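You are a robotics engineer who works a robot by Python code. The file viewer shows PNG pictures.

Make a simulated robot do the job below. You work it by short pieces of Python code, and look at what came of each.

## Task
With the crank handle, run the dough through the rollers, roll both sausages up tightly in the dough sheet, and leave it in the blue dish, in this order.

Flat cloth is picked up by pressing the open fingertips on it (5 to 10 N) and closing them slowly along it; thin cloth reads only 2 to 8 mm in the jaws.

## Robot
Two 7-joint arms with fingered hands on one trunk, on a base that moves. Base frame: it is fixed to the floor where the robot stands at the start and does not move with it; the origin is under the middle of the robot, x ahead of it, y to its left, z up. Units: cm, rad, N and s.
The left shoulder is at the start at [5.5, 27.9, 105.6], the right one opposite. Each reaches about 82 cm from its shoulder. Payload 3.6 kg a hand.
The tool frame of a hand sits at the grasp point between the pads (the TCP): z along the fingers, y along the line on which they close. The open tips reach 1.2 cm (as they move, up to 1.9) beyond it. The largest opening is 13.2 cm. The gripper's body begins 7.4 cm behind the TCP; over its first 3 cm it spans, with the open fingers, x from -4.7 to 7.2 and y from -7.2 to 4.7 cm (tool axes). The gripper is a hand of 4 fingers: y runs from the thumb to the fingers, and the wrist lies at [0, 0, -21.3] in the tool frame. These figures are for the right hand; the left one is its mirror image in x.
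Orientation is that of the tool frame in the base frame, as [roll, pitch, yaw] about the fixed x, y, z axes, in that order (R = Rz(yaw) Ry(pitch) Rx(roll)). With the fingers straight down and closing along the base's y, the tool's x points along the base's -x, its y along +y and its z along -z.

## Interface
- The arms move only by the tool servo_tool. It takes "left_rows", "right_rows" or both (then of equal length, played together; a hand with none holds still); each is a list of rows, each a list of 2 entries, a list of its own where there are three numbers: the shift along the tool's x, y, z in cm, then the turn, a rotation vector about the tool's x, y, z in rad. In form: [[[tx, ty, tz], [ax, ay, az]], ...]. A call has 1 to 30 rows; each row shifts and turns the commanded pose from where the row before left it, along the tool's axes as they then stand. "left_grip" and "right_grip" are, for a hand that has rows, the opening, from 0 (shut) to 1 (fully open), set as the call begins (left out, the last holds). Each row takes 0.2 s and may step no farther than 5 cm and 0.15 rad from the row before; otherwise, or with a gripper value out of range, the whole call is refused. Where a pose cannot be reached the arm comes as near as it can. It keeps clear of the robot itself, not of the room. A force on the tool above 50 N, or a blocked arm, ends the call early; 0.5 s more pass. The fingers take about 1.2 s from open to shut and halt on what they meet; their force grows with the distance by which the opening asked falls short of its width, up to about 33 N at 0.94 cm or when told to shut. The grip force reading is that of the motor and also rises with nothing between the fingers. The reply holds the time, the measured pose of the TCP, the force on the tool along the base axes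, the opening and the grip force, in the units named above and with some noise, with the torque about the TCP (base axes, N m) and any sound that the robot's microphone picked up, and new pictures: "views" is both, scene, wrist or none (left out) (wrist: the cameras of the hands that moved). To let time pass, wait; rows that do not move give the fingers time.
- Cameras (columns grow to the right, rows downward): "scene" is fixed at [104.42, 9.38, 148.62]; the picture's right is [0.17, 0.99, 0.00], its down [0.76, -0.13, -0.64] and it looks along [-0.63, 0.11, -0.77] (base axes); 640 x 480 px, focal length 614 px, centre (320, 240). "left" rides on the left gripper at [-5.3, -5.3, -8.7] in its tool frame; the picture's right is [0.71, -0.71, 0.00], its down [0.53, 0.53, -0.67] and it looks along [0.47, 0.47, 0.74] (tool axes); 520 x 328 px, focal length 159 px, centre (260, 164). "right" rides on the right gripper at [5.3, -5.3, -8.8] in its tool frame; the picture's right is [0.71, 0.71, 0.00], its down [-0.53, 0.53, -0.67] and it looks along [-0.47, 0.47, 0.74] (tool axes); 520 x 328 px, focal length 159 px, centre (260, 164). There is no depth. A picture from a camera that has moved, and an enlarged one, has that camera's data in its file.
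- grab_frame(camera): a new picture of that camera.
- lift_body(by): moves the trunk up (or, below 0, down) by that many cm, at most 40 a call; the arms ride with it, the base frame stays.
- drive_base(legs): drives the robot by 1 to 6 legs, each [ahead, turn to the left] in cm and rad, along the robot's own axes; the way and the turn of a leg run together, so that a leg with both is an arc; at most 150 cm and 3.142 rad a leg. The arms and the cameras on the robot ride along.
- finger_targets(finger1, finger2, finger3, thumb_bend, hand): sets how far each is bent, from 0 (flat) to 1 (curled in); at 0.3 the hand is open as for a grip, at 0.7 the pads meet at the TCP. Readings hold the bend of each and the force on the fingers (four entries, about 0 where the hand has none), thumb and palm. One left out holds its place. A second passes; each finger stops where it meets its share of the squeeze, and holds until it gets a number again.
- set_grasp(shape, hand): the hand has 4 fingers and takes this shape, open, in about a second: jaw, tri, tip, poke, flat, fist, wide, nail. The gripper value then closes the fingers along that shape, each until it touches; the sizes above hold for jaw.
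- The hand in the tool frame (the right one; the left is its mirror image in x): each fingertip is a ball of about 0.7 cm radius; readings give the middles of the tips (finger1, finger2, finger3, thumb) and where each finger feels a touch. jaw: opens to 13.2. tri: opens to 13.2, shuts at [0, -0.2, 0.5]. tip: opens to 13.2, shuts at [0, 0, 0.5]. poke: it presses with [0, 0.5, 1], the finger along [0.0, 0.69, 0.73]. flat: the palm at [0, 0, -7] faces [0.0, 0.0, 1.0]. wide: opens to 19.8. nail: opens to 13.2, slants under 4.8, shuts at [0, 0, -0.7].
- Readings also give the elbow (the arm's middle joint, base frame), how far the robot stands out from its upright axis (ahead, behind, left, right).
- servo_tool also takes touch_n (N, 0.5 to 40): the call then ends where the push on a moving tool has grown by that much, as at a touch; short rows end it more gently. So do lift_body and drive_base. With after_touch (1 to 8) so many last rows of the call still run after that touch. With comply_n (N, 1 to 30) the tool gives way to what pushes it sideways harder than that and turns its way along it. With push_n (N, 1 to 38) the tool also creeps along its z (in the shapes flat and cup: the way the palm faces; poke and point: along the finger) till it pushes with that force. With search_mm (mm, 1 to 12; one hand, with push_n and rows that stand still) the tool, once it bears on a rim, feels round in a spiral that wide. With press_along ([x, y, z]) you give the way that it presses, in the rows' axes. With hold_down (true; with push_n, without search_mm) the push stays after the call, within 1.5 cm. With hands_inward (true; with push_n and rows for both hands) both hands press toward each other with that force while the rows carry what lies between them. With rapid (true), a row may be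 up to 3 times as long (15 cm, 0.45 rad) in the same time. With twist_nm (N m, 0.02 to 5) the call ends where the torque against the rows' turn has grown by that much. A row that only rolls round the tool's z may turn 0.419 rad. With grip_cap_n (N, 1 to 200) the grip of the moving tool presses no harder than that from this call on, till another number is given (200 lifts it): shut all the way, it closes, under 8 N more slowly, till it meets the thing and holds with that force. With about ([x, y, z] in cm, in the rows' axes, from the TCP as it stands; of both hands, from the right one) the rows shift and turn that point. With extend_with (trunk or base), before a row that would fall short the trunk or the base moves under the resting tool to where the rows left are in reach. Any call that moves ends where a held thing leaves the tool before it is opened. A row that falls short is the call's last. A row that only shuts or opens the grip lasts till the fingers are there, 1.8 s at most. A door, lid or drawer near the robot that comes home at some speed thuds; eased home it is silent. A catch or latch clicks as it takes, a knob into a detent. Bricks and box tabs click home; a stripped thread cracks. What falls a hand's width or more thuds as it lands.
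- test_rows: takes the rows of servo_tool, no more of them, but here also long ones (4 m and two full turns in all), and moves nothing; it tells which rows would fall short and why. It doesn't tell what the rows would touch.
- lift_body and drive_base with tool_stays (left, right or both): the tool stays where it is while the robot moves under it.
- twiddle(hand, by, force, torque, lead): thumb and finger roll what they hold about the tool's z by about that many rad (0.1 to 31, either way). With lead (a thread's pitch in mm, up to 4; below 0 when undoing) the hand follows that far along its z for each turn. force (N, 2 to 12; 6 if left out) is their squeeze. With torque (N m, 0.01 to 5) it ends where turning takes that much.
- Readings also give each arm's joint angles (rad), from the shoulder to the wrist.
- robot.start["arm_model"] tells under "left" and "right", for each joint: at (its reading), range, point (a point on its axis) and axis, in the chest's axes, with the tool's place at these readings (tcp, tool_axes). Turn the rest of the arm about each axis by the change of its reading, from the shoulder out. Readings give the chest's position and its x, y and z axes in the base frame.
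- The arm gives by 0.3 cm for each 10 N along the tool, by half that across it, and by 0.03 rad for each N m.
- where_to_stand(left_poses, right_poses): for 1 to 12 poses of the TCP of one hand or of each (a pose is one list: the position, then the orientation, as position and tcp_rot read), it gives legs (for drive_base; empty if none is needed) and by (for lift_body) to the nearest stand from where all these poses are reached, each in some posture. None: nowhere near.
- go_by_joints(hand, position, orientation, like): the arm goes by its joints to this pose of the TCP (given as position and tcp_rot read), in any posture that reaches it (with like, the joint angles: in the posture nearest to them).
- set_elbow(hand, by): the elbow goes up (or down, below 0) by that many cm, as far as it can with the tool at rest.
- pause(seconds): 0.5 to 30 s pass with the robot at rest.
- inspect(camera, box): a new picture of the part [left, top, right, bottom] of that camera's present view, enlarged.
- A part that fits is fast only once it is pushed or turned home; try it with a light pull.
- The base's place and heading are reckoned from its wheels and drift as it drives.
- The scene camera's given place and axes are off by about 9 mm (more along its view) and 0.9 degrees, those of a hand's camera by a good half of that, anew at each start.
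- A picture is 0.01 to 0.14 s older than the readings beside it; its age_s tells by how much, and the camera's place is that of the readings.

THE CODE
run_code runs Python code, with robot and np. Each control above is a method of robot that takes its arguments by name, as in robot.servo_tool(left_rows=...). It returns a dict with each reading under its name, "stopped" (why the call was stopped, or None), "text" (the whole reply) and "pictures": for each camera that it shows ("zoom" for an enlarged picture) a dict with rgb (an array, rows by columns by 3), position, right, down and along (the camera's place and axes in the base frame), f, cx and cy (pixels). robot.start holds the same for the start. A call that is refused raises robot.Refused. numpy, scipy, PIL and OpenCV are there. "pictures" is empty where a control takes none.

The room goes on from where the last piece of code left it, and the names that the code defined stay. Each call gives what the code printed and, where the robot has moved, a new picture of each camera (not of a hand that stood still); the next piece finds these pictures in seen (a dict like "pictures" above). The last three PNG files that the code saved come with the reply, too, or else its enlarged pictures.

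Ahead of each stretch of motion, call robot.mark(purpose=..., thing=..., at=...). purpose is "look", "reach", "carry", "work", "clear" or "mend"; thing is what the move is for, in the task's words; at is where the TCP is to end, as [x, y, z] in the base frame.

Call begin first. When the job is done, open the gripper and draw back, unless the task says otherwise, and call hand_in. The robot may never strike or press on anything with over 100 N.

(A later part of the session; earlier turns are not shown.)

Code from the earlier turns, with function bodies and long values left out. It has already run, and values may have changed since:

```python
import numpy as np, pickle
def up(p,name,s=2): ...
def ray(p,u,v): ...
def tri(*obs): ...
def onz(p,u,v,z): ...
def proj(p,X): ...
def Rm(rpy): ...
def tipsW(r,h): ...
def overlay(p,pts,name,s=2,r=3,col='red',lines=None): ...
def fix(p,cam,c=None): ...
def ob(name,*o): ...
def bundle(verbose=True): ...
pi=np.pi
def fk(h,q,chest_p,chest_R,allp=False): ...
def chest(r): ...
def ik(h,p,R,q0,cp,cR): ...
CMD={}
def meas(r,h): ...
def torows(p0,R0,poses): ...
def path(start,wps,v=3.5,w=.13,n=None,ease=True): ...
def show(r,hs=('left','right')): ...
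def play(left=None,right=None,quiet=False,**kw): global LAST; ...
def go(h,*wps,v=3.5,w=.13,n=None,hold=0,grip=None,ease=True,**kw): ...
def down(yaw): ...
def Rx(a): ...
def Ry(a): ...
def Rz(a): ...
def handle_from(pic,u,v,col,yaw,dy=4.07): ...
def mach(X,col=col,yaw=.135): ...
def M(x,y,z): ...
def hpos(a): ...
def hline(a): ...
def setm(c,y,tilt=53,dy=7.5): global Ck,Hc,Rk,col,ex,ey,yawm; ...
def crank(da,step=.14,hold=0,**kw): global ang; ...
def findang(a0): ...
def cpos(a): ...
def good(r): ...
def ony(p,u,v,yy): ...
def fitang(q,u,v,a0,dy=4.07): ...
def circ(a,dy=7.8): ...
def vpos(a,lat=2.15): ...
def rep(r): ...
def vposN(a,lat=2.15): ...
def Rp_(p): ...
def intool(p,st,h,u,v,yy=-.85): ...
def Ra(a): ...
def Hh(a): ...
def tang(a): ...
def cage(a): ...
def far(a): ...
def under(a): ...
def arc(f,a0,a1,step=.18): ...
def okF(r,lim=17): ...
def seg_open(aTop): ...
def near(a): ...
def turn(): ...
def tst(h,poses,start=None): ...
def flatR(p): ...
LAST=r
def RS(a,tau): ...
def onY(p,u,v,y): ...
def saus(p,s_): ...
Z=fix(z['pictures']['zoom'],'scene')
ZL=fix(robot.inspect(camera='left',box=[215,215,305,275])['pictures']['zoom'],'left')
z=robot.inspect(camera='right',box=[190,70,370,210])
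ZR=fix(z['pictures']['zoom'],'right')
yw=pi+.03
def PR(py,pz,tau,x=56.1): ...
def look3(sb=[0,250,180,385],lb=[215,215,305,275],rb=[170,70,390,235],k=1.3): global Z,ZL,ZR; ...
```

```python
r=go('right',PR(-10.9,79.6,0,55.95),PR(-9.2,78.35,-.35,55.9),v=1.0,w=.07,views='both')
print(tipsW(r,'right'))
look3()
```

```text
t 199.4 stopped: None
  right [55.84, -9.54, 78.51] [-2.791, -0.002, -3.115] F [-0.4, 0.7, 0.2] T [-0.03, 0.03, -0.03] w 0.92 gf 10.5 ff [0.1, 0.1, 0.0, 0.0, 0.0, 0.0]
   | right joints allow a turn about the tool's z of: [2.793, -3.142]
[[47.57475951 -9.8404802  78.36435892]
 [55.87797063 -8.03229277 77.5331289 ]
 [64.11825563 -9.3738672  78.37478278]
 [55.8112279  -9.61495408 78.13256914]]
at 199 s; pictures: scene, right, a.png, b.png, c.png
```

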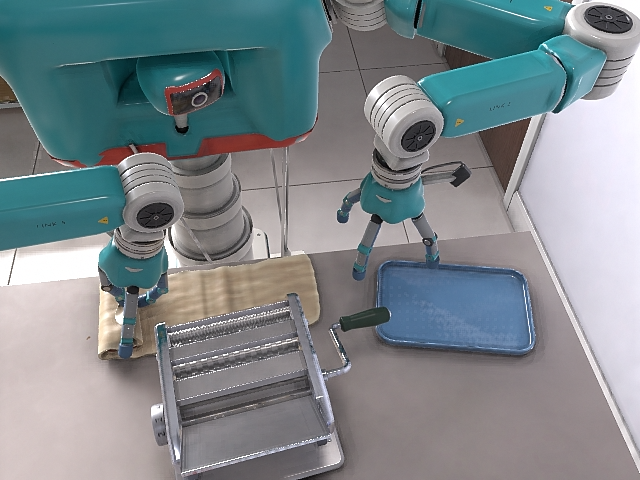

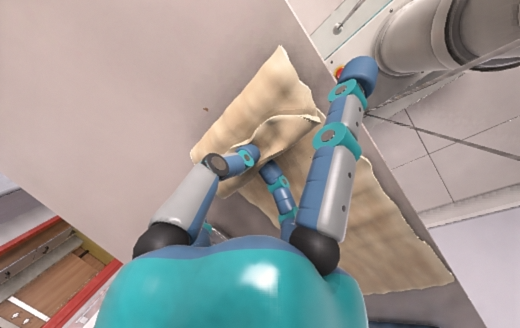

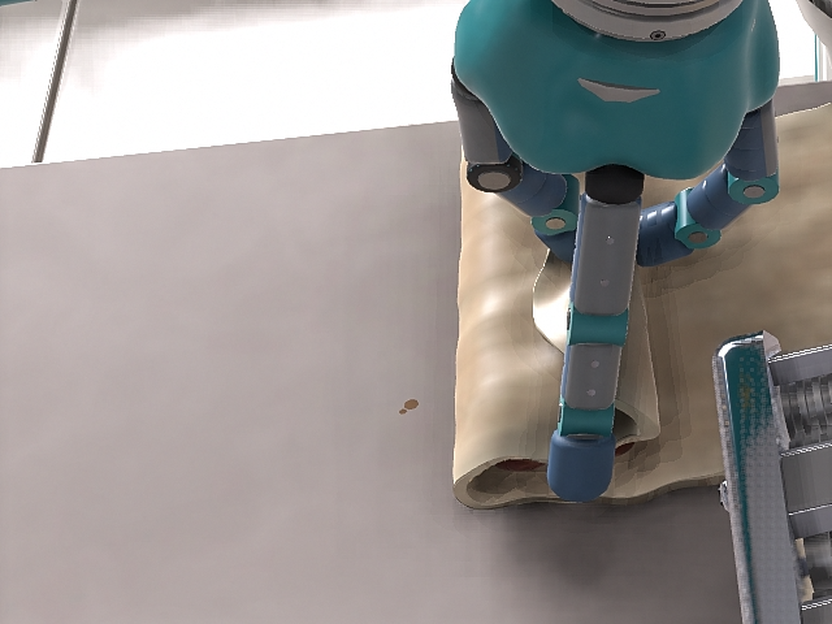

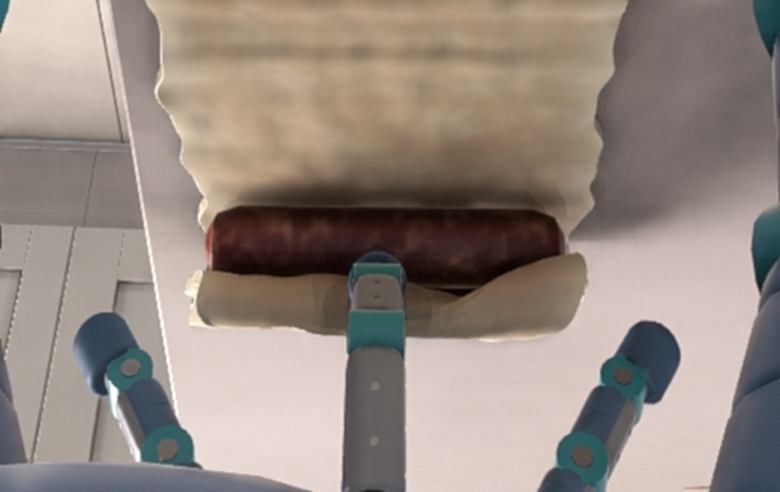

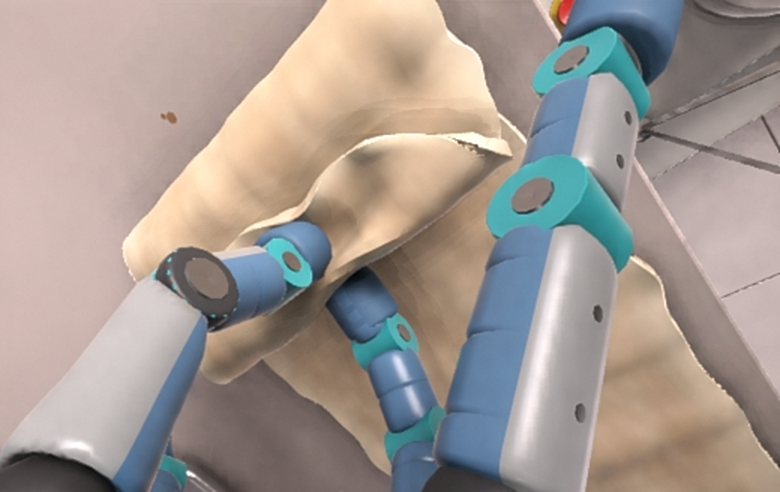

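```python
print('rear',[onz(Z,u/1.3,v/1.3,75.9) for u,v in[(454,480),(457,350),(461,200)]])
print('crest',[onz(Z,u/1.3,v/1.3,77.2) for u,v in[(660,438),(648,330)]])
print('far corner',tri((Z,660/1.3,438/1.3),(ZL,583/1.5,256/1.5)))
print('near corner',tri((ZR,511/1.5,155/1.5),(ZL,190/1.5,322/1.5)))
print('hem', tri((Z,535/1.3,310/1.3),(ZR,240/1.5,240/1.5)))
z=robot.inspect(camera='scene',box=[85,315,165,375]);Z2=fix(z['pictures']['zoom'],'scene')
def circ(y,z,r,x): return [(x,y+r*np.cos(a),z+r*np.sin(a)) for a in np.linspace(0,2*pi,40)]
overlay(Z2,[],'a.png',1.5,lines=[circ(-12.45,75.53,1.175,61.5),circ(-10.1,75.53,1.175,61.5),circ(-12.45,75.53,1.55,62.4)])
def flatT(p,yaw=.03): return Rz(yaw)@Rx(np.radians(90-p))@down(pi*.75-pi/2)
Rf=flatT(12);print(Rf.round(2),'cam',Rf@np.array([5.3,-5.3,-8.8]))
Rf=flatR(12);print(Rf.round(2),'cam',Rf@np.array([5.3,-5.3,-8.8]))
print(LAST['right_joint angles'],LAST['right_elbow'])
```

```text
rear [array([ 62.18, -13.48,  75.9 ]), array([ 57.76, -13.7 ,  75.9 ]), array([ 52.27, -13.95,  75.9 ])]
crest [array([62.49, -7.33, 77.2 ]), array([58.78, -7.77, 77.2 ])]
far corner (array([62.  , -7.52, 76.38]), [0.01, 0.01])
near corner (array([50.3 , -8.76, 78.04]), [0.2, 0.2])
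hem (array([ 57.59, -11.08,  77.24]), [0.01, 0.01])
[[ 0.7   0.71 -0.03]
 [ 0.17 -0.13  0.98]
 [ 0.69 -0.69 -0.21]] cam [ 0.21144823 -7.0461598   9.16116377]
[[-0.71 -0.71 -0.  ]
 [-0.15  0.15  0.98]
 [-0.69  0.69 -0.21]] cam [ 9.32057647e-16 -1.01660660e+01 -5.50191802e+00]
[1.527, 0.48, -1.463, 1.962, 1.501, -1.744, 0.202] [59.09, -30.66, 103.93]
at 199 s; pictures: a.png
```

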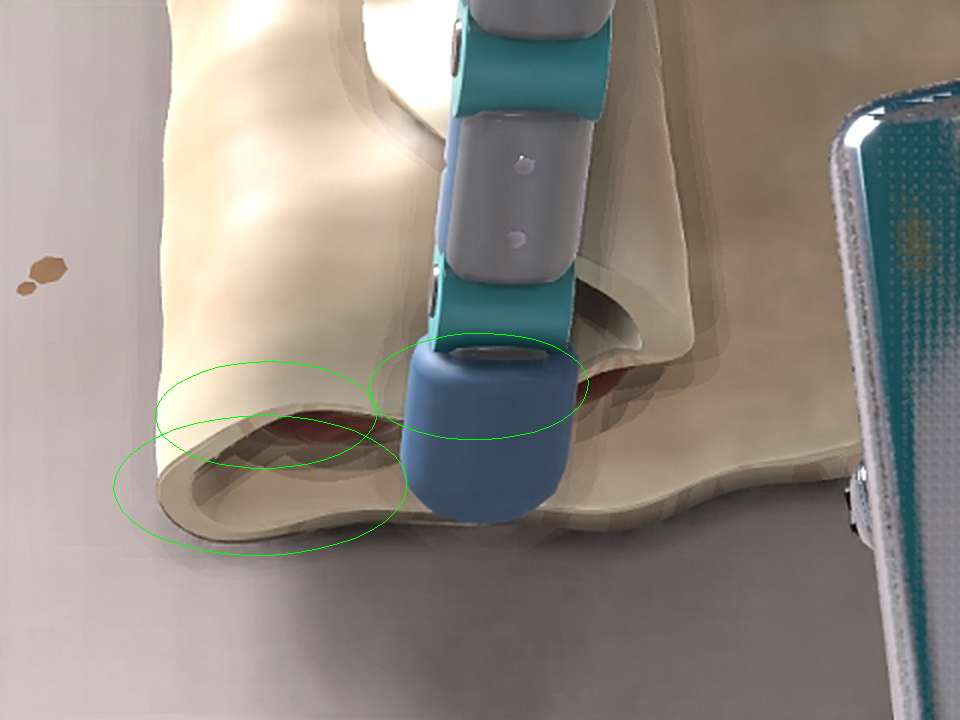

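```python
def flatS(p,yaw=.03): return Rz(yaw)@Rx(np.radians(90-p))@down(pi*.75)
print(flatS(10).round(2),'cam',flatS(10)@np.array([5.3,-5.3,-8.8]))
print([ (j['range']) for j in robot.start['arm_model']['right']['joints']] if 'joints' in robot.start['arm_model']['right'] else robot.start['arm_model']['right'])
for p in (6,10,15):
  for F,nm in ((flatS,'S'),(flatT,'T')):
    print(p,nm,tst('right',[((55.9,-8,81.5),F(90)),((55.9,-8,79.6),F(90)),((55.8,-4.5,76.8),F(90)),((55.8,-6,81),F(70)),((55.9,-10.5,81.5),F(p)),((55.9,-10.5,80.7),F(p)),((55.6,2,80),F(p)),((55.3,14,80.5),F(p)),((55,26,81),F(p))]))
```

```text
[[-0.71  0.7  -0.03]
 [ 0.1   0.14  0.98]
 [ 0.7   0.7  -0.17]] cam [-7.23200898 -8.88723491  1.52810396]
{'at': [1.87623, 0.45413, -0.8861, 1.40464, 1.77901, -2.01079, -0.12584], 'range': [[-1.15192, 2.96706], [-0.40143, 2.56563], [-2.56563, 2.56563], [0.03491, 2.51327], [-2.86234, 2.86234], [-2.00713, 2.00713], [-3.00197, 3.00197]], 'point': [[1.89, -21.46, 0.14], [3.81, -27.49, 2.64], [12.63, -28.05, 5.73], [32.98, -26.65, 14.06], [36.46, -18.99, 18.82], [38.02, -1.41, 27.31], [38.45, -1.41, 21.83]], 'axis': [[-0.0003, -0.9554, 0.2955], [0.3016, -0.2818, -0.9108], [0.9421, -0.0588, 0.3302], [-0.3264, -0.3875, 0.8622], [0.0797, 0.8976, 0.4335], [0.989, -0.1255, 0.0781], [0.0787, 0.0001, -0.9969]], 'slides': [False, False, False, False, False, False, False], 'tcp': [39.69, -1.41, 6.09], 'tool_axes': [[-0.9969, -0.0001, -0.0787], [-0.0001, 1.0, 0.0001], [0.0787, 0.0001, -0.9969]]}
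6 S every row is in reach
6 T every row is in reach
10 S every row is in reach
10 T every row is in reach
15 S every row is in reach
15 T every row is in reach
at 199 s; pictures: scene
```

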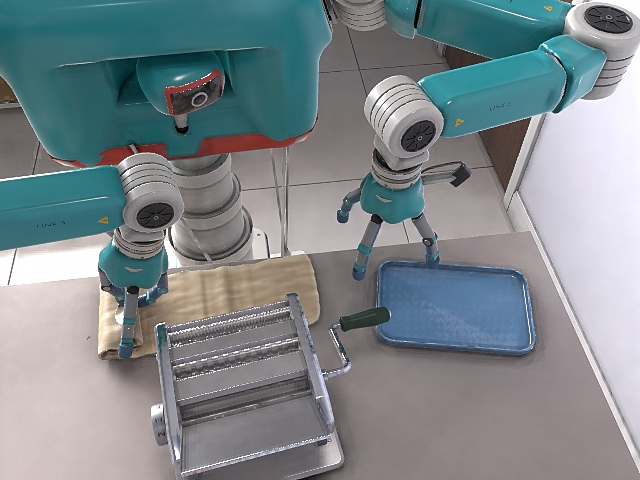

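```python
robot.mark(purpose='reach',thing='dough sheet',at=[55.9,-8.2,81.7])
r=play(right=[CMD['right']]*2,right_grip=.3,grip_cap_n=200,quiet=True);show(r,['right'])
r=go('right',((55.95,-9.0,80.8),RS(yw-.15,-.22)),((55.95,-8.2,81.7),flatS(90)),v=1.6,w=.13,quiet=True)
r=robot.set_grasp(shape='flat',hand='right');LAST=r;show(r,['right']);print(tipsW(r,'right').round(2))
look3(sb=[60,265,180,375],rb=[150,40,370,220])
```

```text
t 200.6 stopped: None
  right [55.91, -9.49, 78.59] [-2.794, -0.003, -3.116] F [0.4, 0.4, 0.3] T [0.02, 0.0, -0.03] w 4.02 gf 0.1 ff [0.1, 0.0, 0.1, 0.0, 0.1, 0.1]
   | right joints allow a turn about the tool's z of: [2.793, -3.142]
t 203.7 stopped: None
  right [55.94, -8.52, 81.55] [3.141, 0.001, 2.382] F [-0.3, 0.4, 0.2] T [0.02, 0.0, -0.01] w 0.03 gf 0.1 ff [0.0, 0.0, 0.0, 0.0, 0.0, 0.0]
[[ 54.43  -7.08  80.16]
 [ 57.48  -6.89  80.27]
 [ 57.51 -10.    80.24]
 [ 57.12  -7.29  81.87]]
at 204 s; pictures: scene, right, a.png, b.png, c.png
```

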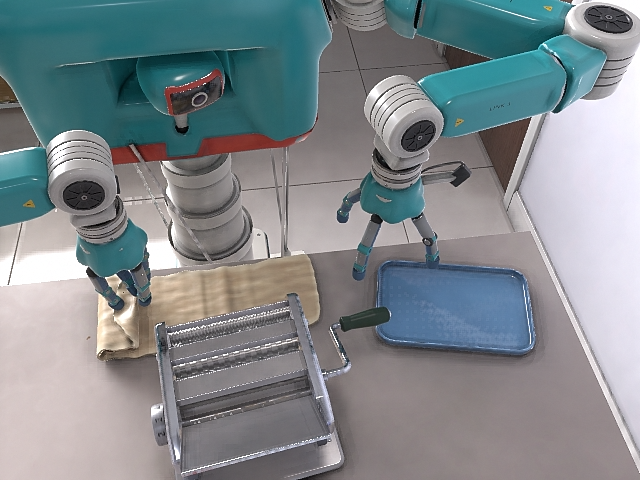

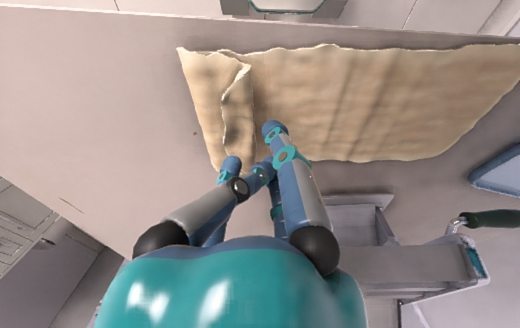

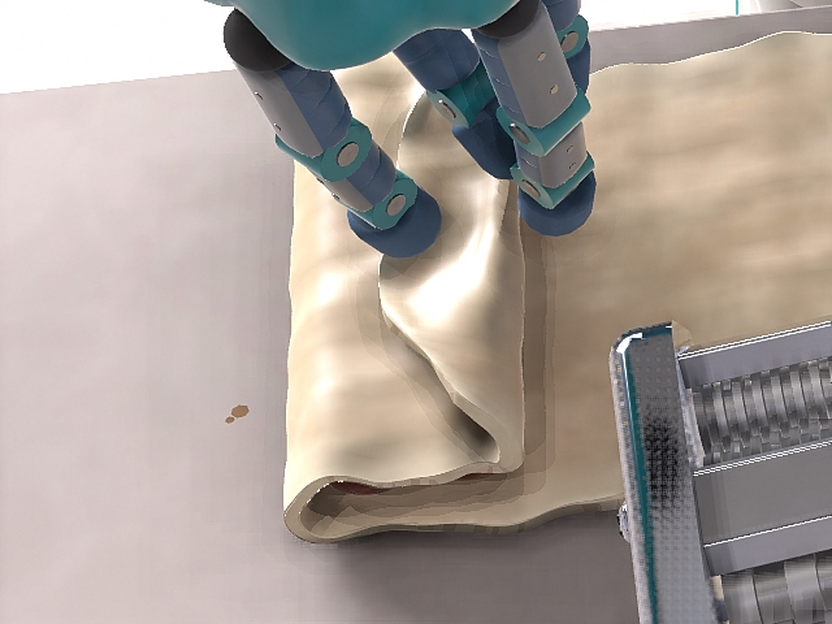

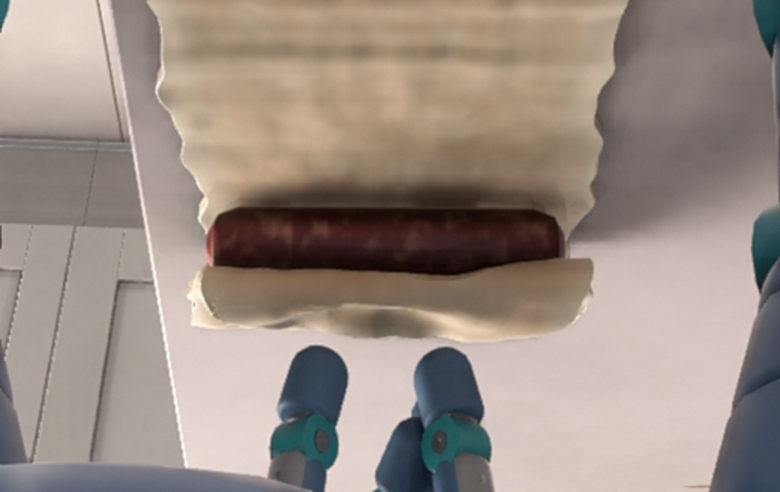

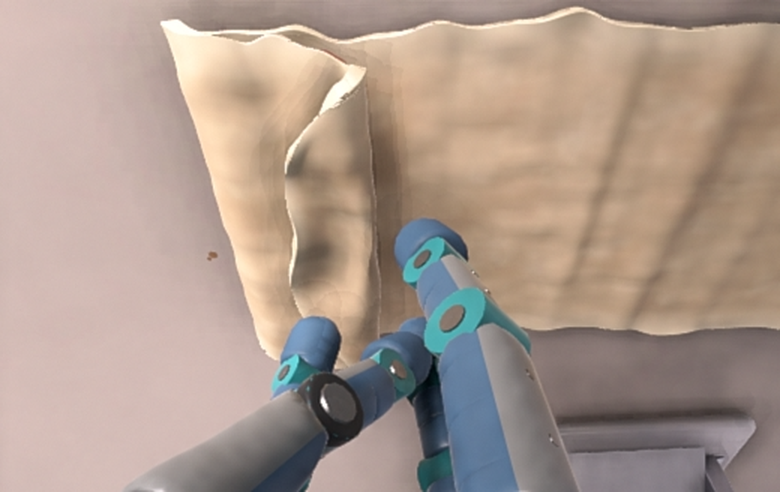

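```python
print('far corner',tri((Z,522/1.3,466/1.3),(ZL,592/1.5,262/1.5)),'near',tri((ZR,364/1.5,67/1.5),(ZL,205/1.5,268/1.5)))
print('crest',[onz(ZR,u/1.5,v/1.5,77.6) for u,v in[(368,100),(374,180),(379,290)]])
print('rear',[onz(Z,u/1.3,v/1.3,75.9) for u,v in[(285,520),(290,350),(296,170)]])
print('B front',[onY(ZL,u/1.5,v/1.5,-9.7) for u,v in[(240,208),(530,212)]] if 'onY' in globals() else '')
robot.mark(purpose='work',thing='dough sheet',at=[55.9,-3.6,76.9])
r=robot.set_grasp(shape='jaw',hand='right');LAST=r
RV=flatS(90);off=np.array([-.11,3.75+.25,.6+.12])
def tipP(ang,rad,By=-10.1): return (np.array([56.0,By+rad*np.sin(np.radians(ang)),75.53+rad*np.cos(np.radians(ang))])+off,RV)
r=go('right',tipP(-4,4.0),n=4,grip=.7,quiet=True);show(r,['right']);print(tipsW(r,'right').round(2))
look3(sb=[60,265,180,375],rb=[120,20,340,220])
```

```text
far corner (array([62.32, -8.04, 76.41]), [0.02, 0.02]) near (array([50.54, -8.62, 76.61]), [0.16, 0.16])
crest [array([51.29, -8.51, 77.6 ]), array([53.52, -8.33, 77.6 ]), array([57.68, -8.12, 77.6 ])]
rear [array([ 62.58, -13.62,  75.9 ]), array([ 57.89, -13.83,  75.9 ]), array([ 52.55, -14.05,  75.9 ])]
B front [array([51.2, -9.7, 74.3]), array([60.75, -9.7 , 74.24])]
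t 205.9 stopped: None
  right [55.88, -6.54, 80.16] [-3.139, 0.002, 2.383] F [0.4, -1.1, -0.9] T [0.0, 0.02, 0.02] w 8.52 gf 0.1 ff [0.1, 0.0, 0.1, 0.0, 0.0, 0.0]
   | right joints allow a turn about the tool's z of: [2.094, -3.84]
[[ 52.57  -3.35  79.55]
 [ 59.04  -3.18  79.57]
 [ 59.2   -9.74  79.59]
 [ 52.39 -10.26  79.58]]
at 206 s; pictures: scene, right, a.png, b.png, c.png
```

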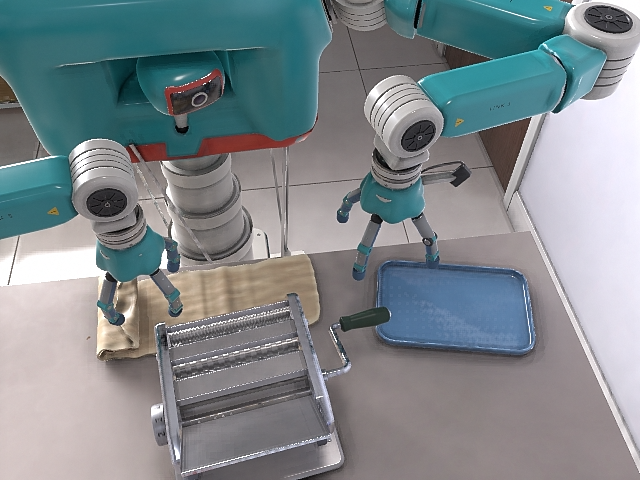

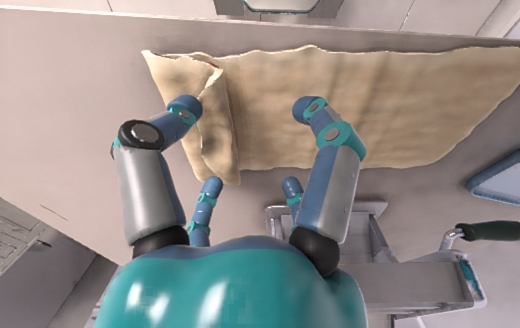

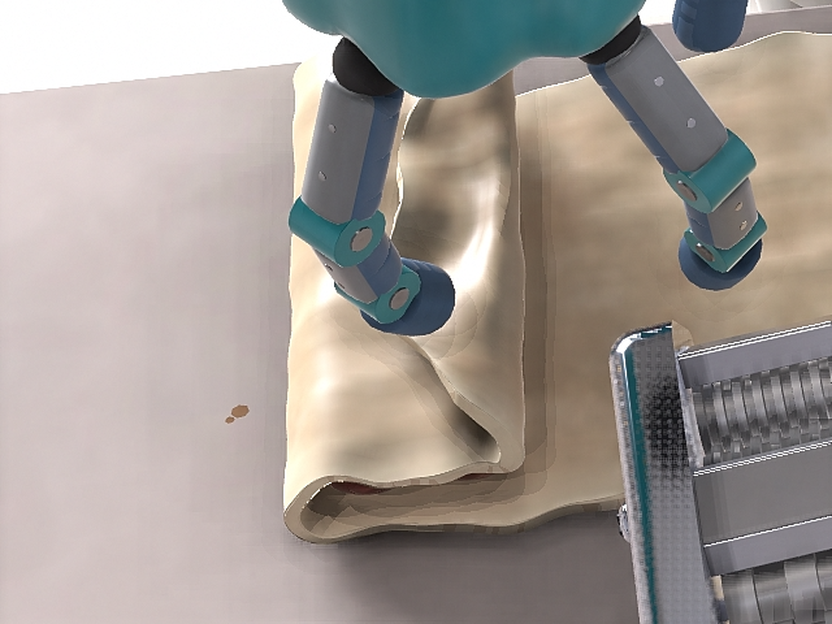

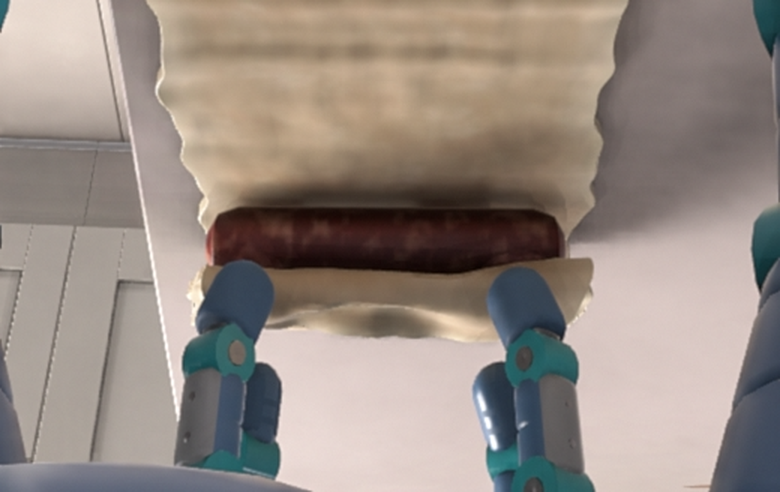

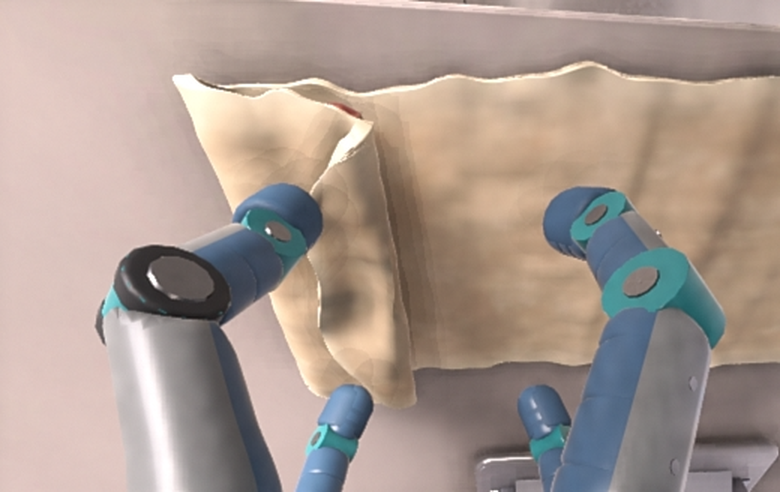

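```python
r=robot.pause(seconds=.5);LAST=r;show(r,['right']);T=tipsW(r,'right');print(T.round(2),r['right_bend'])
rear=(T[2]+T[3])/2;off=CMD['right'][0]-rear;print(off)
```

```text
t 206.5 stopped: None
  right [55.89, -6.55, 80.18] [-3.141, 0.002, 2.383] F [-0.4, 0.9, 0.0] T [0.0, -0.04, -0.01] w 9.11 gf 0.1 ff [0.0, 0.1, 0.1, 0.1, 0.0, 0.0]
[[ 52.06  -2.88  79.49]
 [ 59.64  -2.67  79.66]
 [ 59.71 -10.12  79.64]
 [ 52.17 -10.44  79.71]] [0.42, 0.42, 0.42, 0.43]
[-0.05092446  3.89832971  0.56347271]
at 207 s; pictures: scene
```

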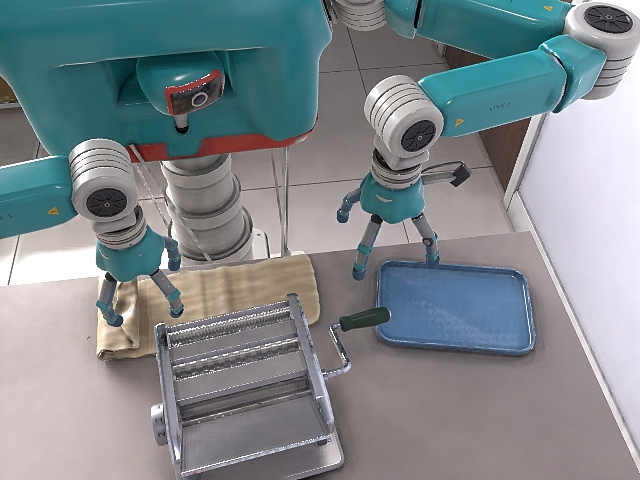

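```python
def cyc(a,rad=2.72,B0=-10.1,a0=20):
    By=B0+1.375*np.radians(max(a-a0,0))
    return (np.array([55.95,By+rad*np.sin(np.radians(a)),75.53+rad*np.cos(np.radians(a))])+off,RV)
ps=[cyc(8,3.75),cyc(15,3.25),cyc(20,2.85)]+[cyc(a) for a in np.linspace(26,80,8)]
r=play(right=ps,touch_n=12,views='both');print(tipsW(r,'right').round(2))
look3(sb=[70,265,190,375],rb=[100,0,320,200])
```

```text
t 209.4 stopped: None
  right [55.82, -2.33, 76.54] [-3.139, 0.003, 2.383] F [-0.4, -0.2, 1.1] T [-0.07, 0.0, 0.01] w 9.19 gf 0.0 ff [0.0, 0.0, 0.0, 0.1, 0.0, 0.0]
   | right joints allow a turn about the tool's z of: [2.269, -4.014]
[[51.99  1.33 75.84]
 [59.57  1.55 76.01]
 [59.64 -5.94 76.16]
 [52.1  -6.22 76.08]]
at 209 s; pictures: scene, right, a.png, b.png, c.png
```

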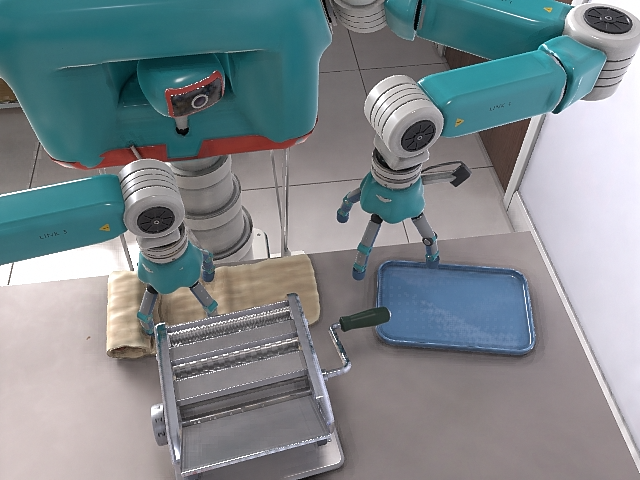

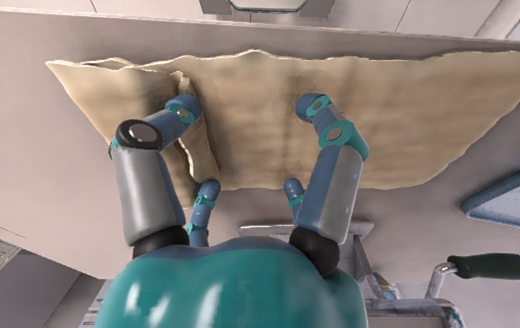

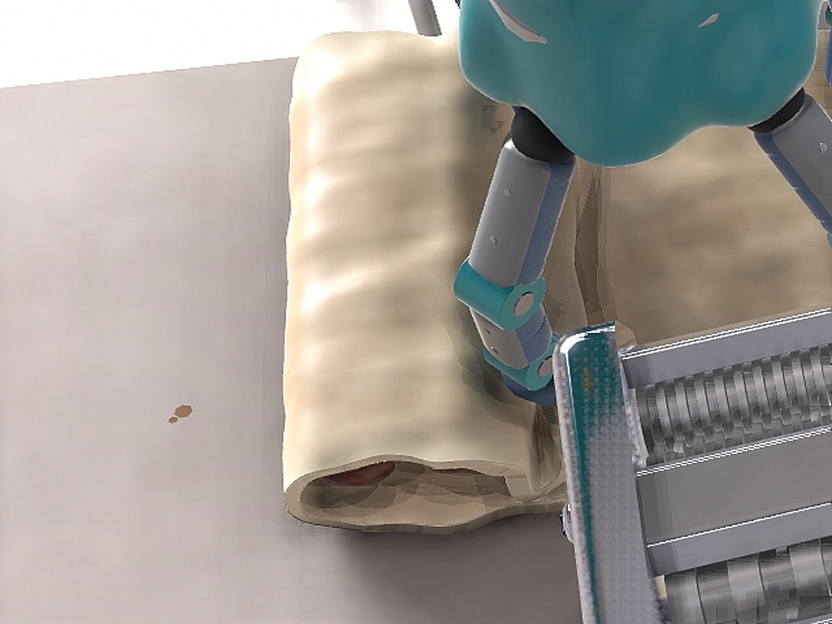

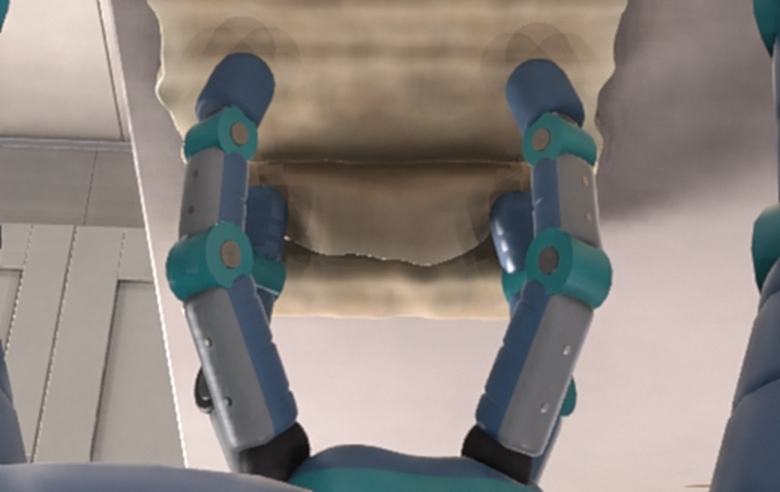

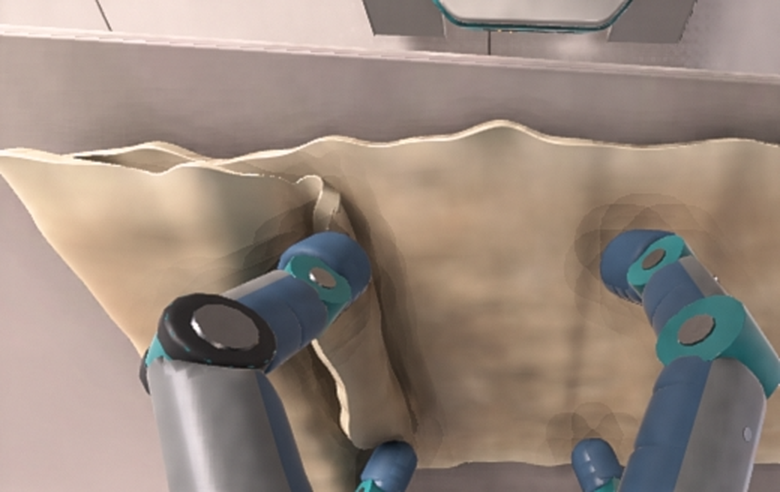

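```python
print('rear',[onz(Z,u/1.3,v/1.3,75.9) for u,v in[(284,490),(286,300),(292,100)]])
print('crest',[onz(ZL,u/1.5,v/1.5,74.4) for u,v in[(280,161),(390,160),(500,161)]])
def TP(y,z,p,x=55.95,yaw=.03):
    R=flatS(p,yaw);return (np.array([x,y,z])-R@np.array([-2.65,-2.65,.55]),R)   # by middle of the two lower tips
print(TP(-6.08,76.12,90)[0],CMD['right'][0])
print(tst('right',[TP(-5.7,78.8,80),TP(-8.3,79.5,42),TP(-11,78.4,5),TP(3,78,5),TP(26,79,5)]))
robot.mark(purpose='reach',thing='dough roll',at=list(TP(-11,78.3,5)[0].round(1)))
r=go('right',TP(-5.6,77.2,88),TP(-5.9,79.0,75),TP(-8.5,79.6,40),TP(-10.9,78.6,5,56.0),v=1.5,w=.12,views='both');print(tipsW(r,'right').round(2),r['right_elbow'],r['right_joint angles'])
look3(sb=[70,265,190,375],rb=[120,0,400,210])
```

```text
rear [array([ 61.98, -12.38,  75.9 ]), array([ 56.64, -12.65,  75.9 ]), array([ 50.56, -12.86,  75.9 ])]
crest [array([52.61, -6.04, 74.4 ]), array([56.01, -5.82, 74.4 ]), array([59.41, -5.74, 74.4 ])]
[55.83758689 -2.33402038 76.67      ] [55.89907554 -2.08309656 76.56579576]
every row is in reach
t 212.9 stopped: None
  right [55.96, -11.3, 82.24] [1.697, -0.782, 3.075] F [-0.2, -0.6, -0.4] T [0.01, 0.0, 0.02] w 9.31 gf 0.0 ff [0.0, 0.0, 0.0, 0.1, 0.0, 0.0]
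   | right joints allow a turn about the tool's z of: [4.014, -2.618]
[[ 52.21 -10.37  85.94]
 [ 59.8  -10.36  85.96]
 [ 59.74 -11.06  78.43]
 [ 52.13 -11.26  78.43]] [34.65, -51.97, 85.79] [0.288, 0.934, -0.592, 2.04, 2.306, -0.791, -0.679]
at 213 s; pictures: scene, right, a.png, b.png, c.png
```

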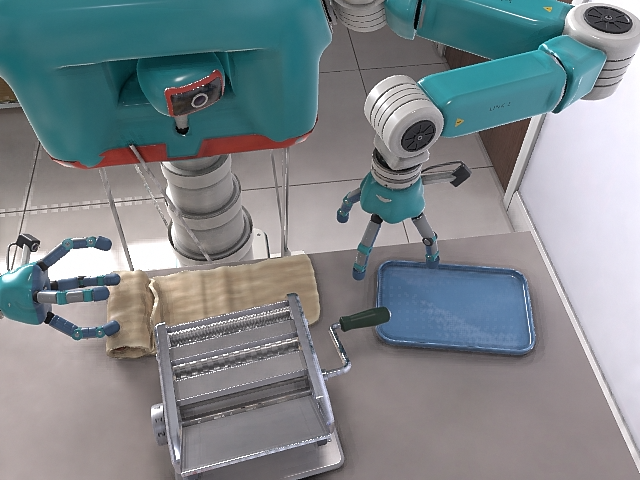

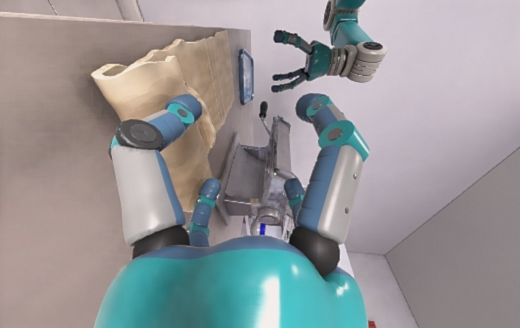

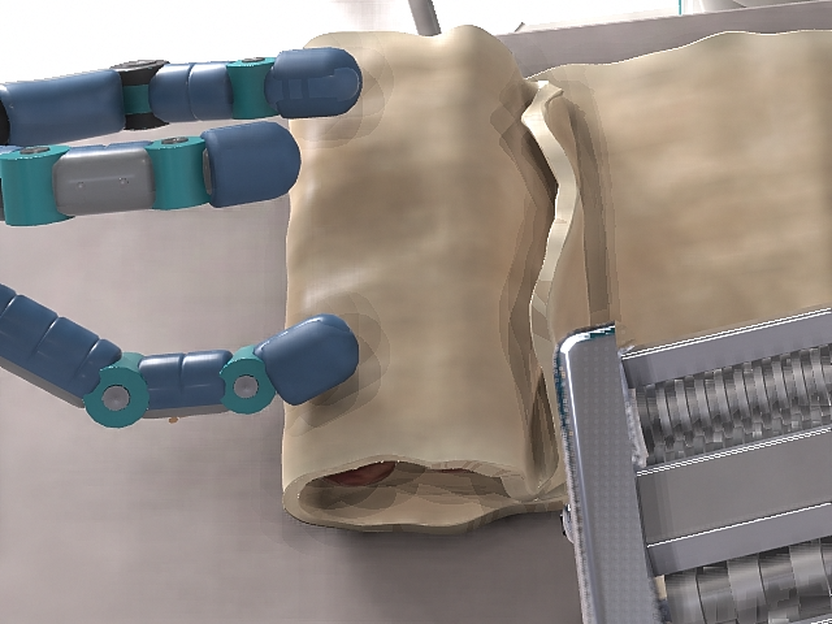

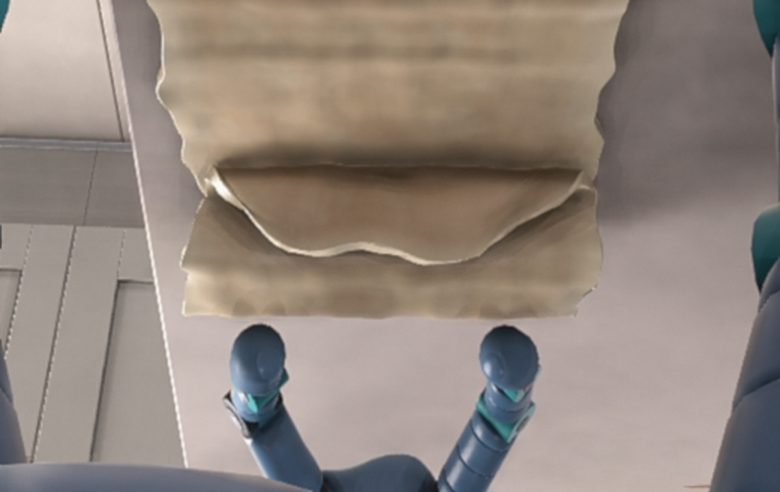

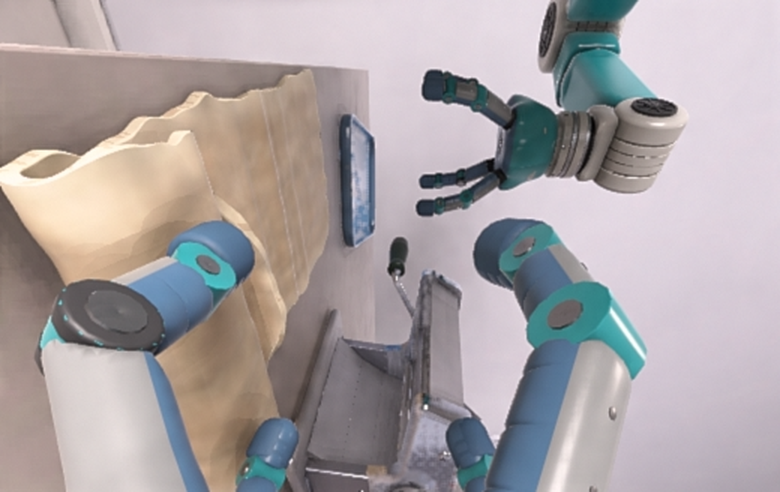

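```python
def railpts(p):
    pr=np.radians(p);Pz=np.array([[.55,3.75],[-1.5,4.25],[-4.7,4.15],[-8.2,2.4]])
    Q=np.c_[Pz[:,0]*np.cos(pr)-Pz[:,1]*np.sin(pr),-(Pz[:,1]*np.cos(pr)+Pz[:,0]*np.sin(pr))];Q-=Q[0]
    return np.vstack([np.linspace(Q[i],Q[i+1],30) for i in range(3)])
def tipz(ty,cs,p=5):
    Q=railpts(p);best=-1
    for cy,cz,rr in cs:
        dy=ty+Q[:,0]-cy;m=abs(dy)<rr+.73
        if m.any(): best=max(best,(cz+np.sqrt((rr+.73)**2-dy[m]**2)-Q[m,1]).max())
    return best
und=lambda y: np.interp(y,[-7.5,-5.8,-3.5,-2.5],[0,.55,.55,.4])
A0=-11.1;ps=[];N=22
s_=np.cumsum(np.r_[.4,.8,np.ones(N-4),.8,.4]);s_=s_/s_[-1]*8.0
z0=tipz(A0,[(A0,75.53,1.55)])
r=go('right',TP(-10.9,z0+.25,5,56.0),n=2,quiet=True);show(r,['right'])
for d in s_:
    cs=[(A0+d+k,75.53+und(A0+d+k),1.55) for k in(0,2.35)]
    ps.append(TP(-10.9+2*d,tipz(A0+2*d,cs)+.25,5,56.0-.06*d))
print(np.round([p[0][2] for p in ps],2))
robot.mark(purpose='work',thing='dough roll',at=list(ps[-1][0].round(1)))
dn=(flatS(5).T@np.array([0,0,-1.])).round(4).tolist()
r=play(right=ps,push_n=3,press_along=dn,views='both');print(tipsW(r,'right').round(2))
look3(sb=[110,250,250,375],lb=[205,200,315,275],rb=[20,0,340,240])
```

```text
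t 213.6 stopped: None
  right [55.94, -11.18, 81.76] [1.697, -0.782, 3.075] F [-0.7, 0.2, -0.3] T [0.01, 0.02, 0.02] w 9.31 gf 0.1 ff [0.0, 0.0, 0.1, 0.0, 0.0, 0.0]
   | right joints allow a turn about the tool's z of: [4.189, -2.618]
[81.89 81.94 82.   82.06 82.12 82.16 82.26 82.45 82.55 82.61 82.67 82.71
 82.69 82.64 82.54 82.44 82.35 82.3  82.26 82.21 82.17 82.15]
t 218.5 stopped: None
  right [55.58, 4.65, 81.67] [1.704, -0.783, 3.071] F [0.3, -3.2, 4.3] T [-0.27, 0.03, 0.06] w 9.24 gf 0.0 ff [0.0, 0.0, 0.0, 0.1, 0.0, 0.1]
   | right joints allow a turn about the tool's z of: [4.014, -2.793]
[[51.84  5.59 85.37]
 [59.42  5.61 85.38]
 [59.36  4.87 77.86]
 [51.75  4.67 77.87]]
at 219 s; pictures: scene, right, a.png, b.png, c.png
```

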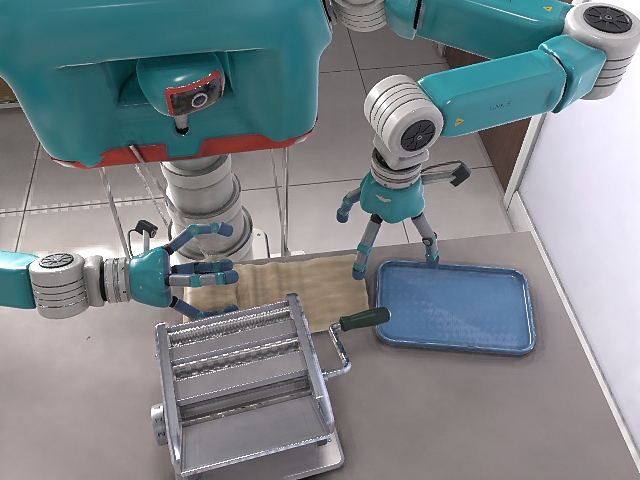

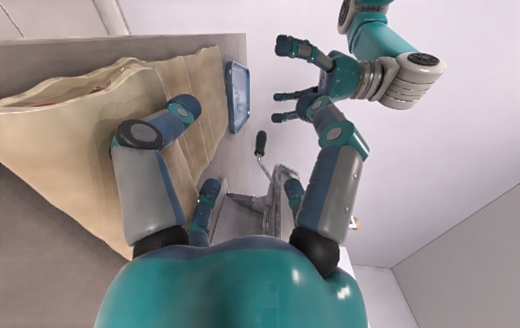

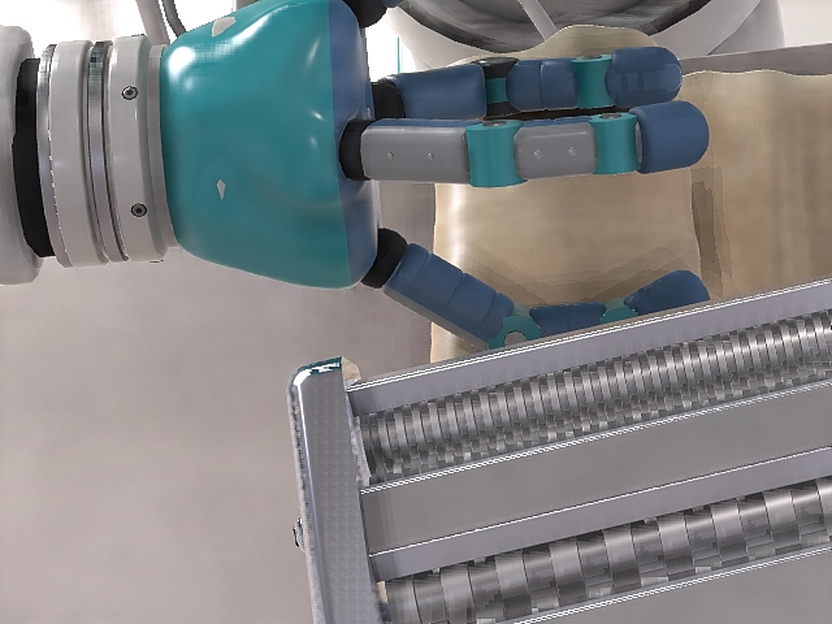

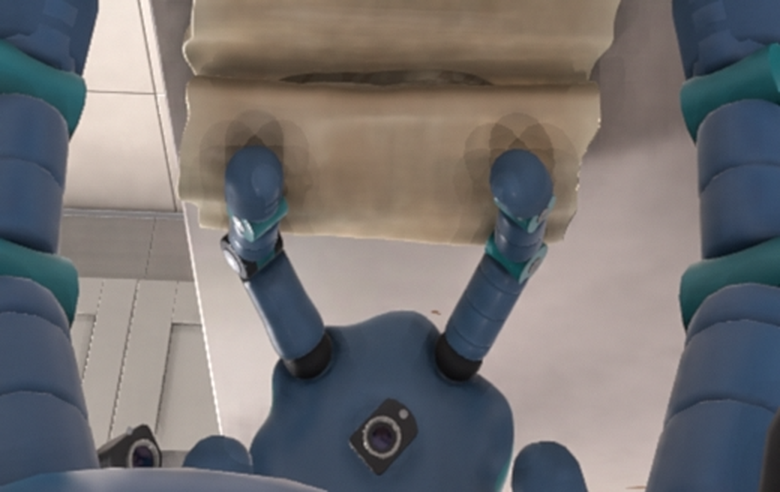

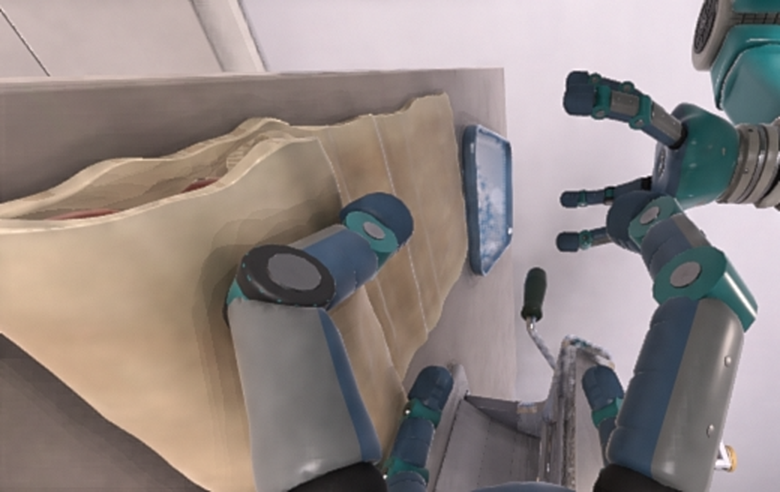

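```python
print('rear',[onz(Z,u/1.3,v/1.3,76) for u,v in[(435,200),(432,340)]])
print('front',[onz(Z,u/1.3,v/1.3,75) for u,v in[(692,180),(700,260)]])
print('frontL',[onz(ZL,u/1.5,v/1.5,74.6) for u,v in[(190,78),(390,85),(595,82)]])
ZR=fix(robot.inspect(camera='right',box=[0,40,190,150])['pictures']['zoom'],'right');up(ZR,'c.png',2)
Z=fix(robot.inspect(camera='scene',box=[170,235,400,350])['pictures']['zoom'],'scene');up(Z,'a.png',2)
ZL=fix(robot.inspect(camera='left',box=[200,120,320,250])['pictures']['zoom'],'left');up(ZL,'b.png',2.5)
print(ZR['position'],ZR['rgb'].shape,ZL['rgb'].shape,Z['rgb'].shape)
```

```text
rear [array([53.64, -2.01, 76.  ]), array([58.37, -2.17, 76.  ])]
front [array([53.37,  5.3 , 75.  ]), array([56.2 ,  5.33, 75.  ])]
frontL [array([49.24,  4.86, 74.6 ]), array([55.54,  4.73, 74.6 ]), array([61.98,  5.18, 74.6 ])]
[47.99251391 -4.72114526 83.26999027] (328, 520, 3) (328, 520, 3) (480, 640, 3)
at 219 s; pictures: c.png, a.png, b.png
```

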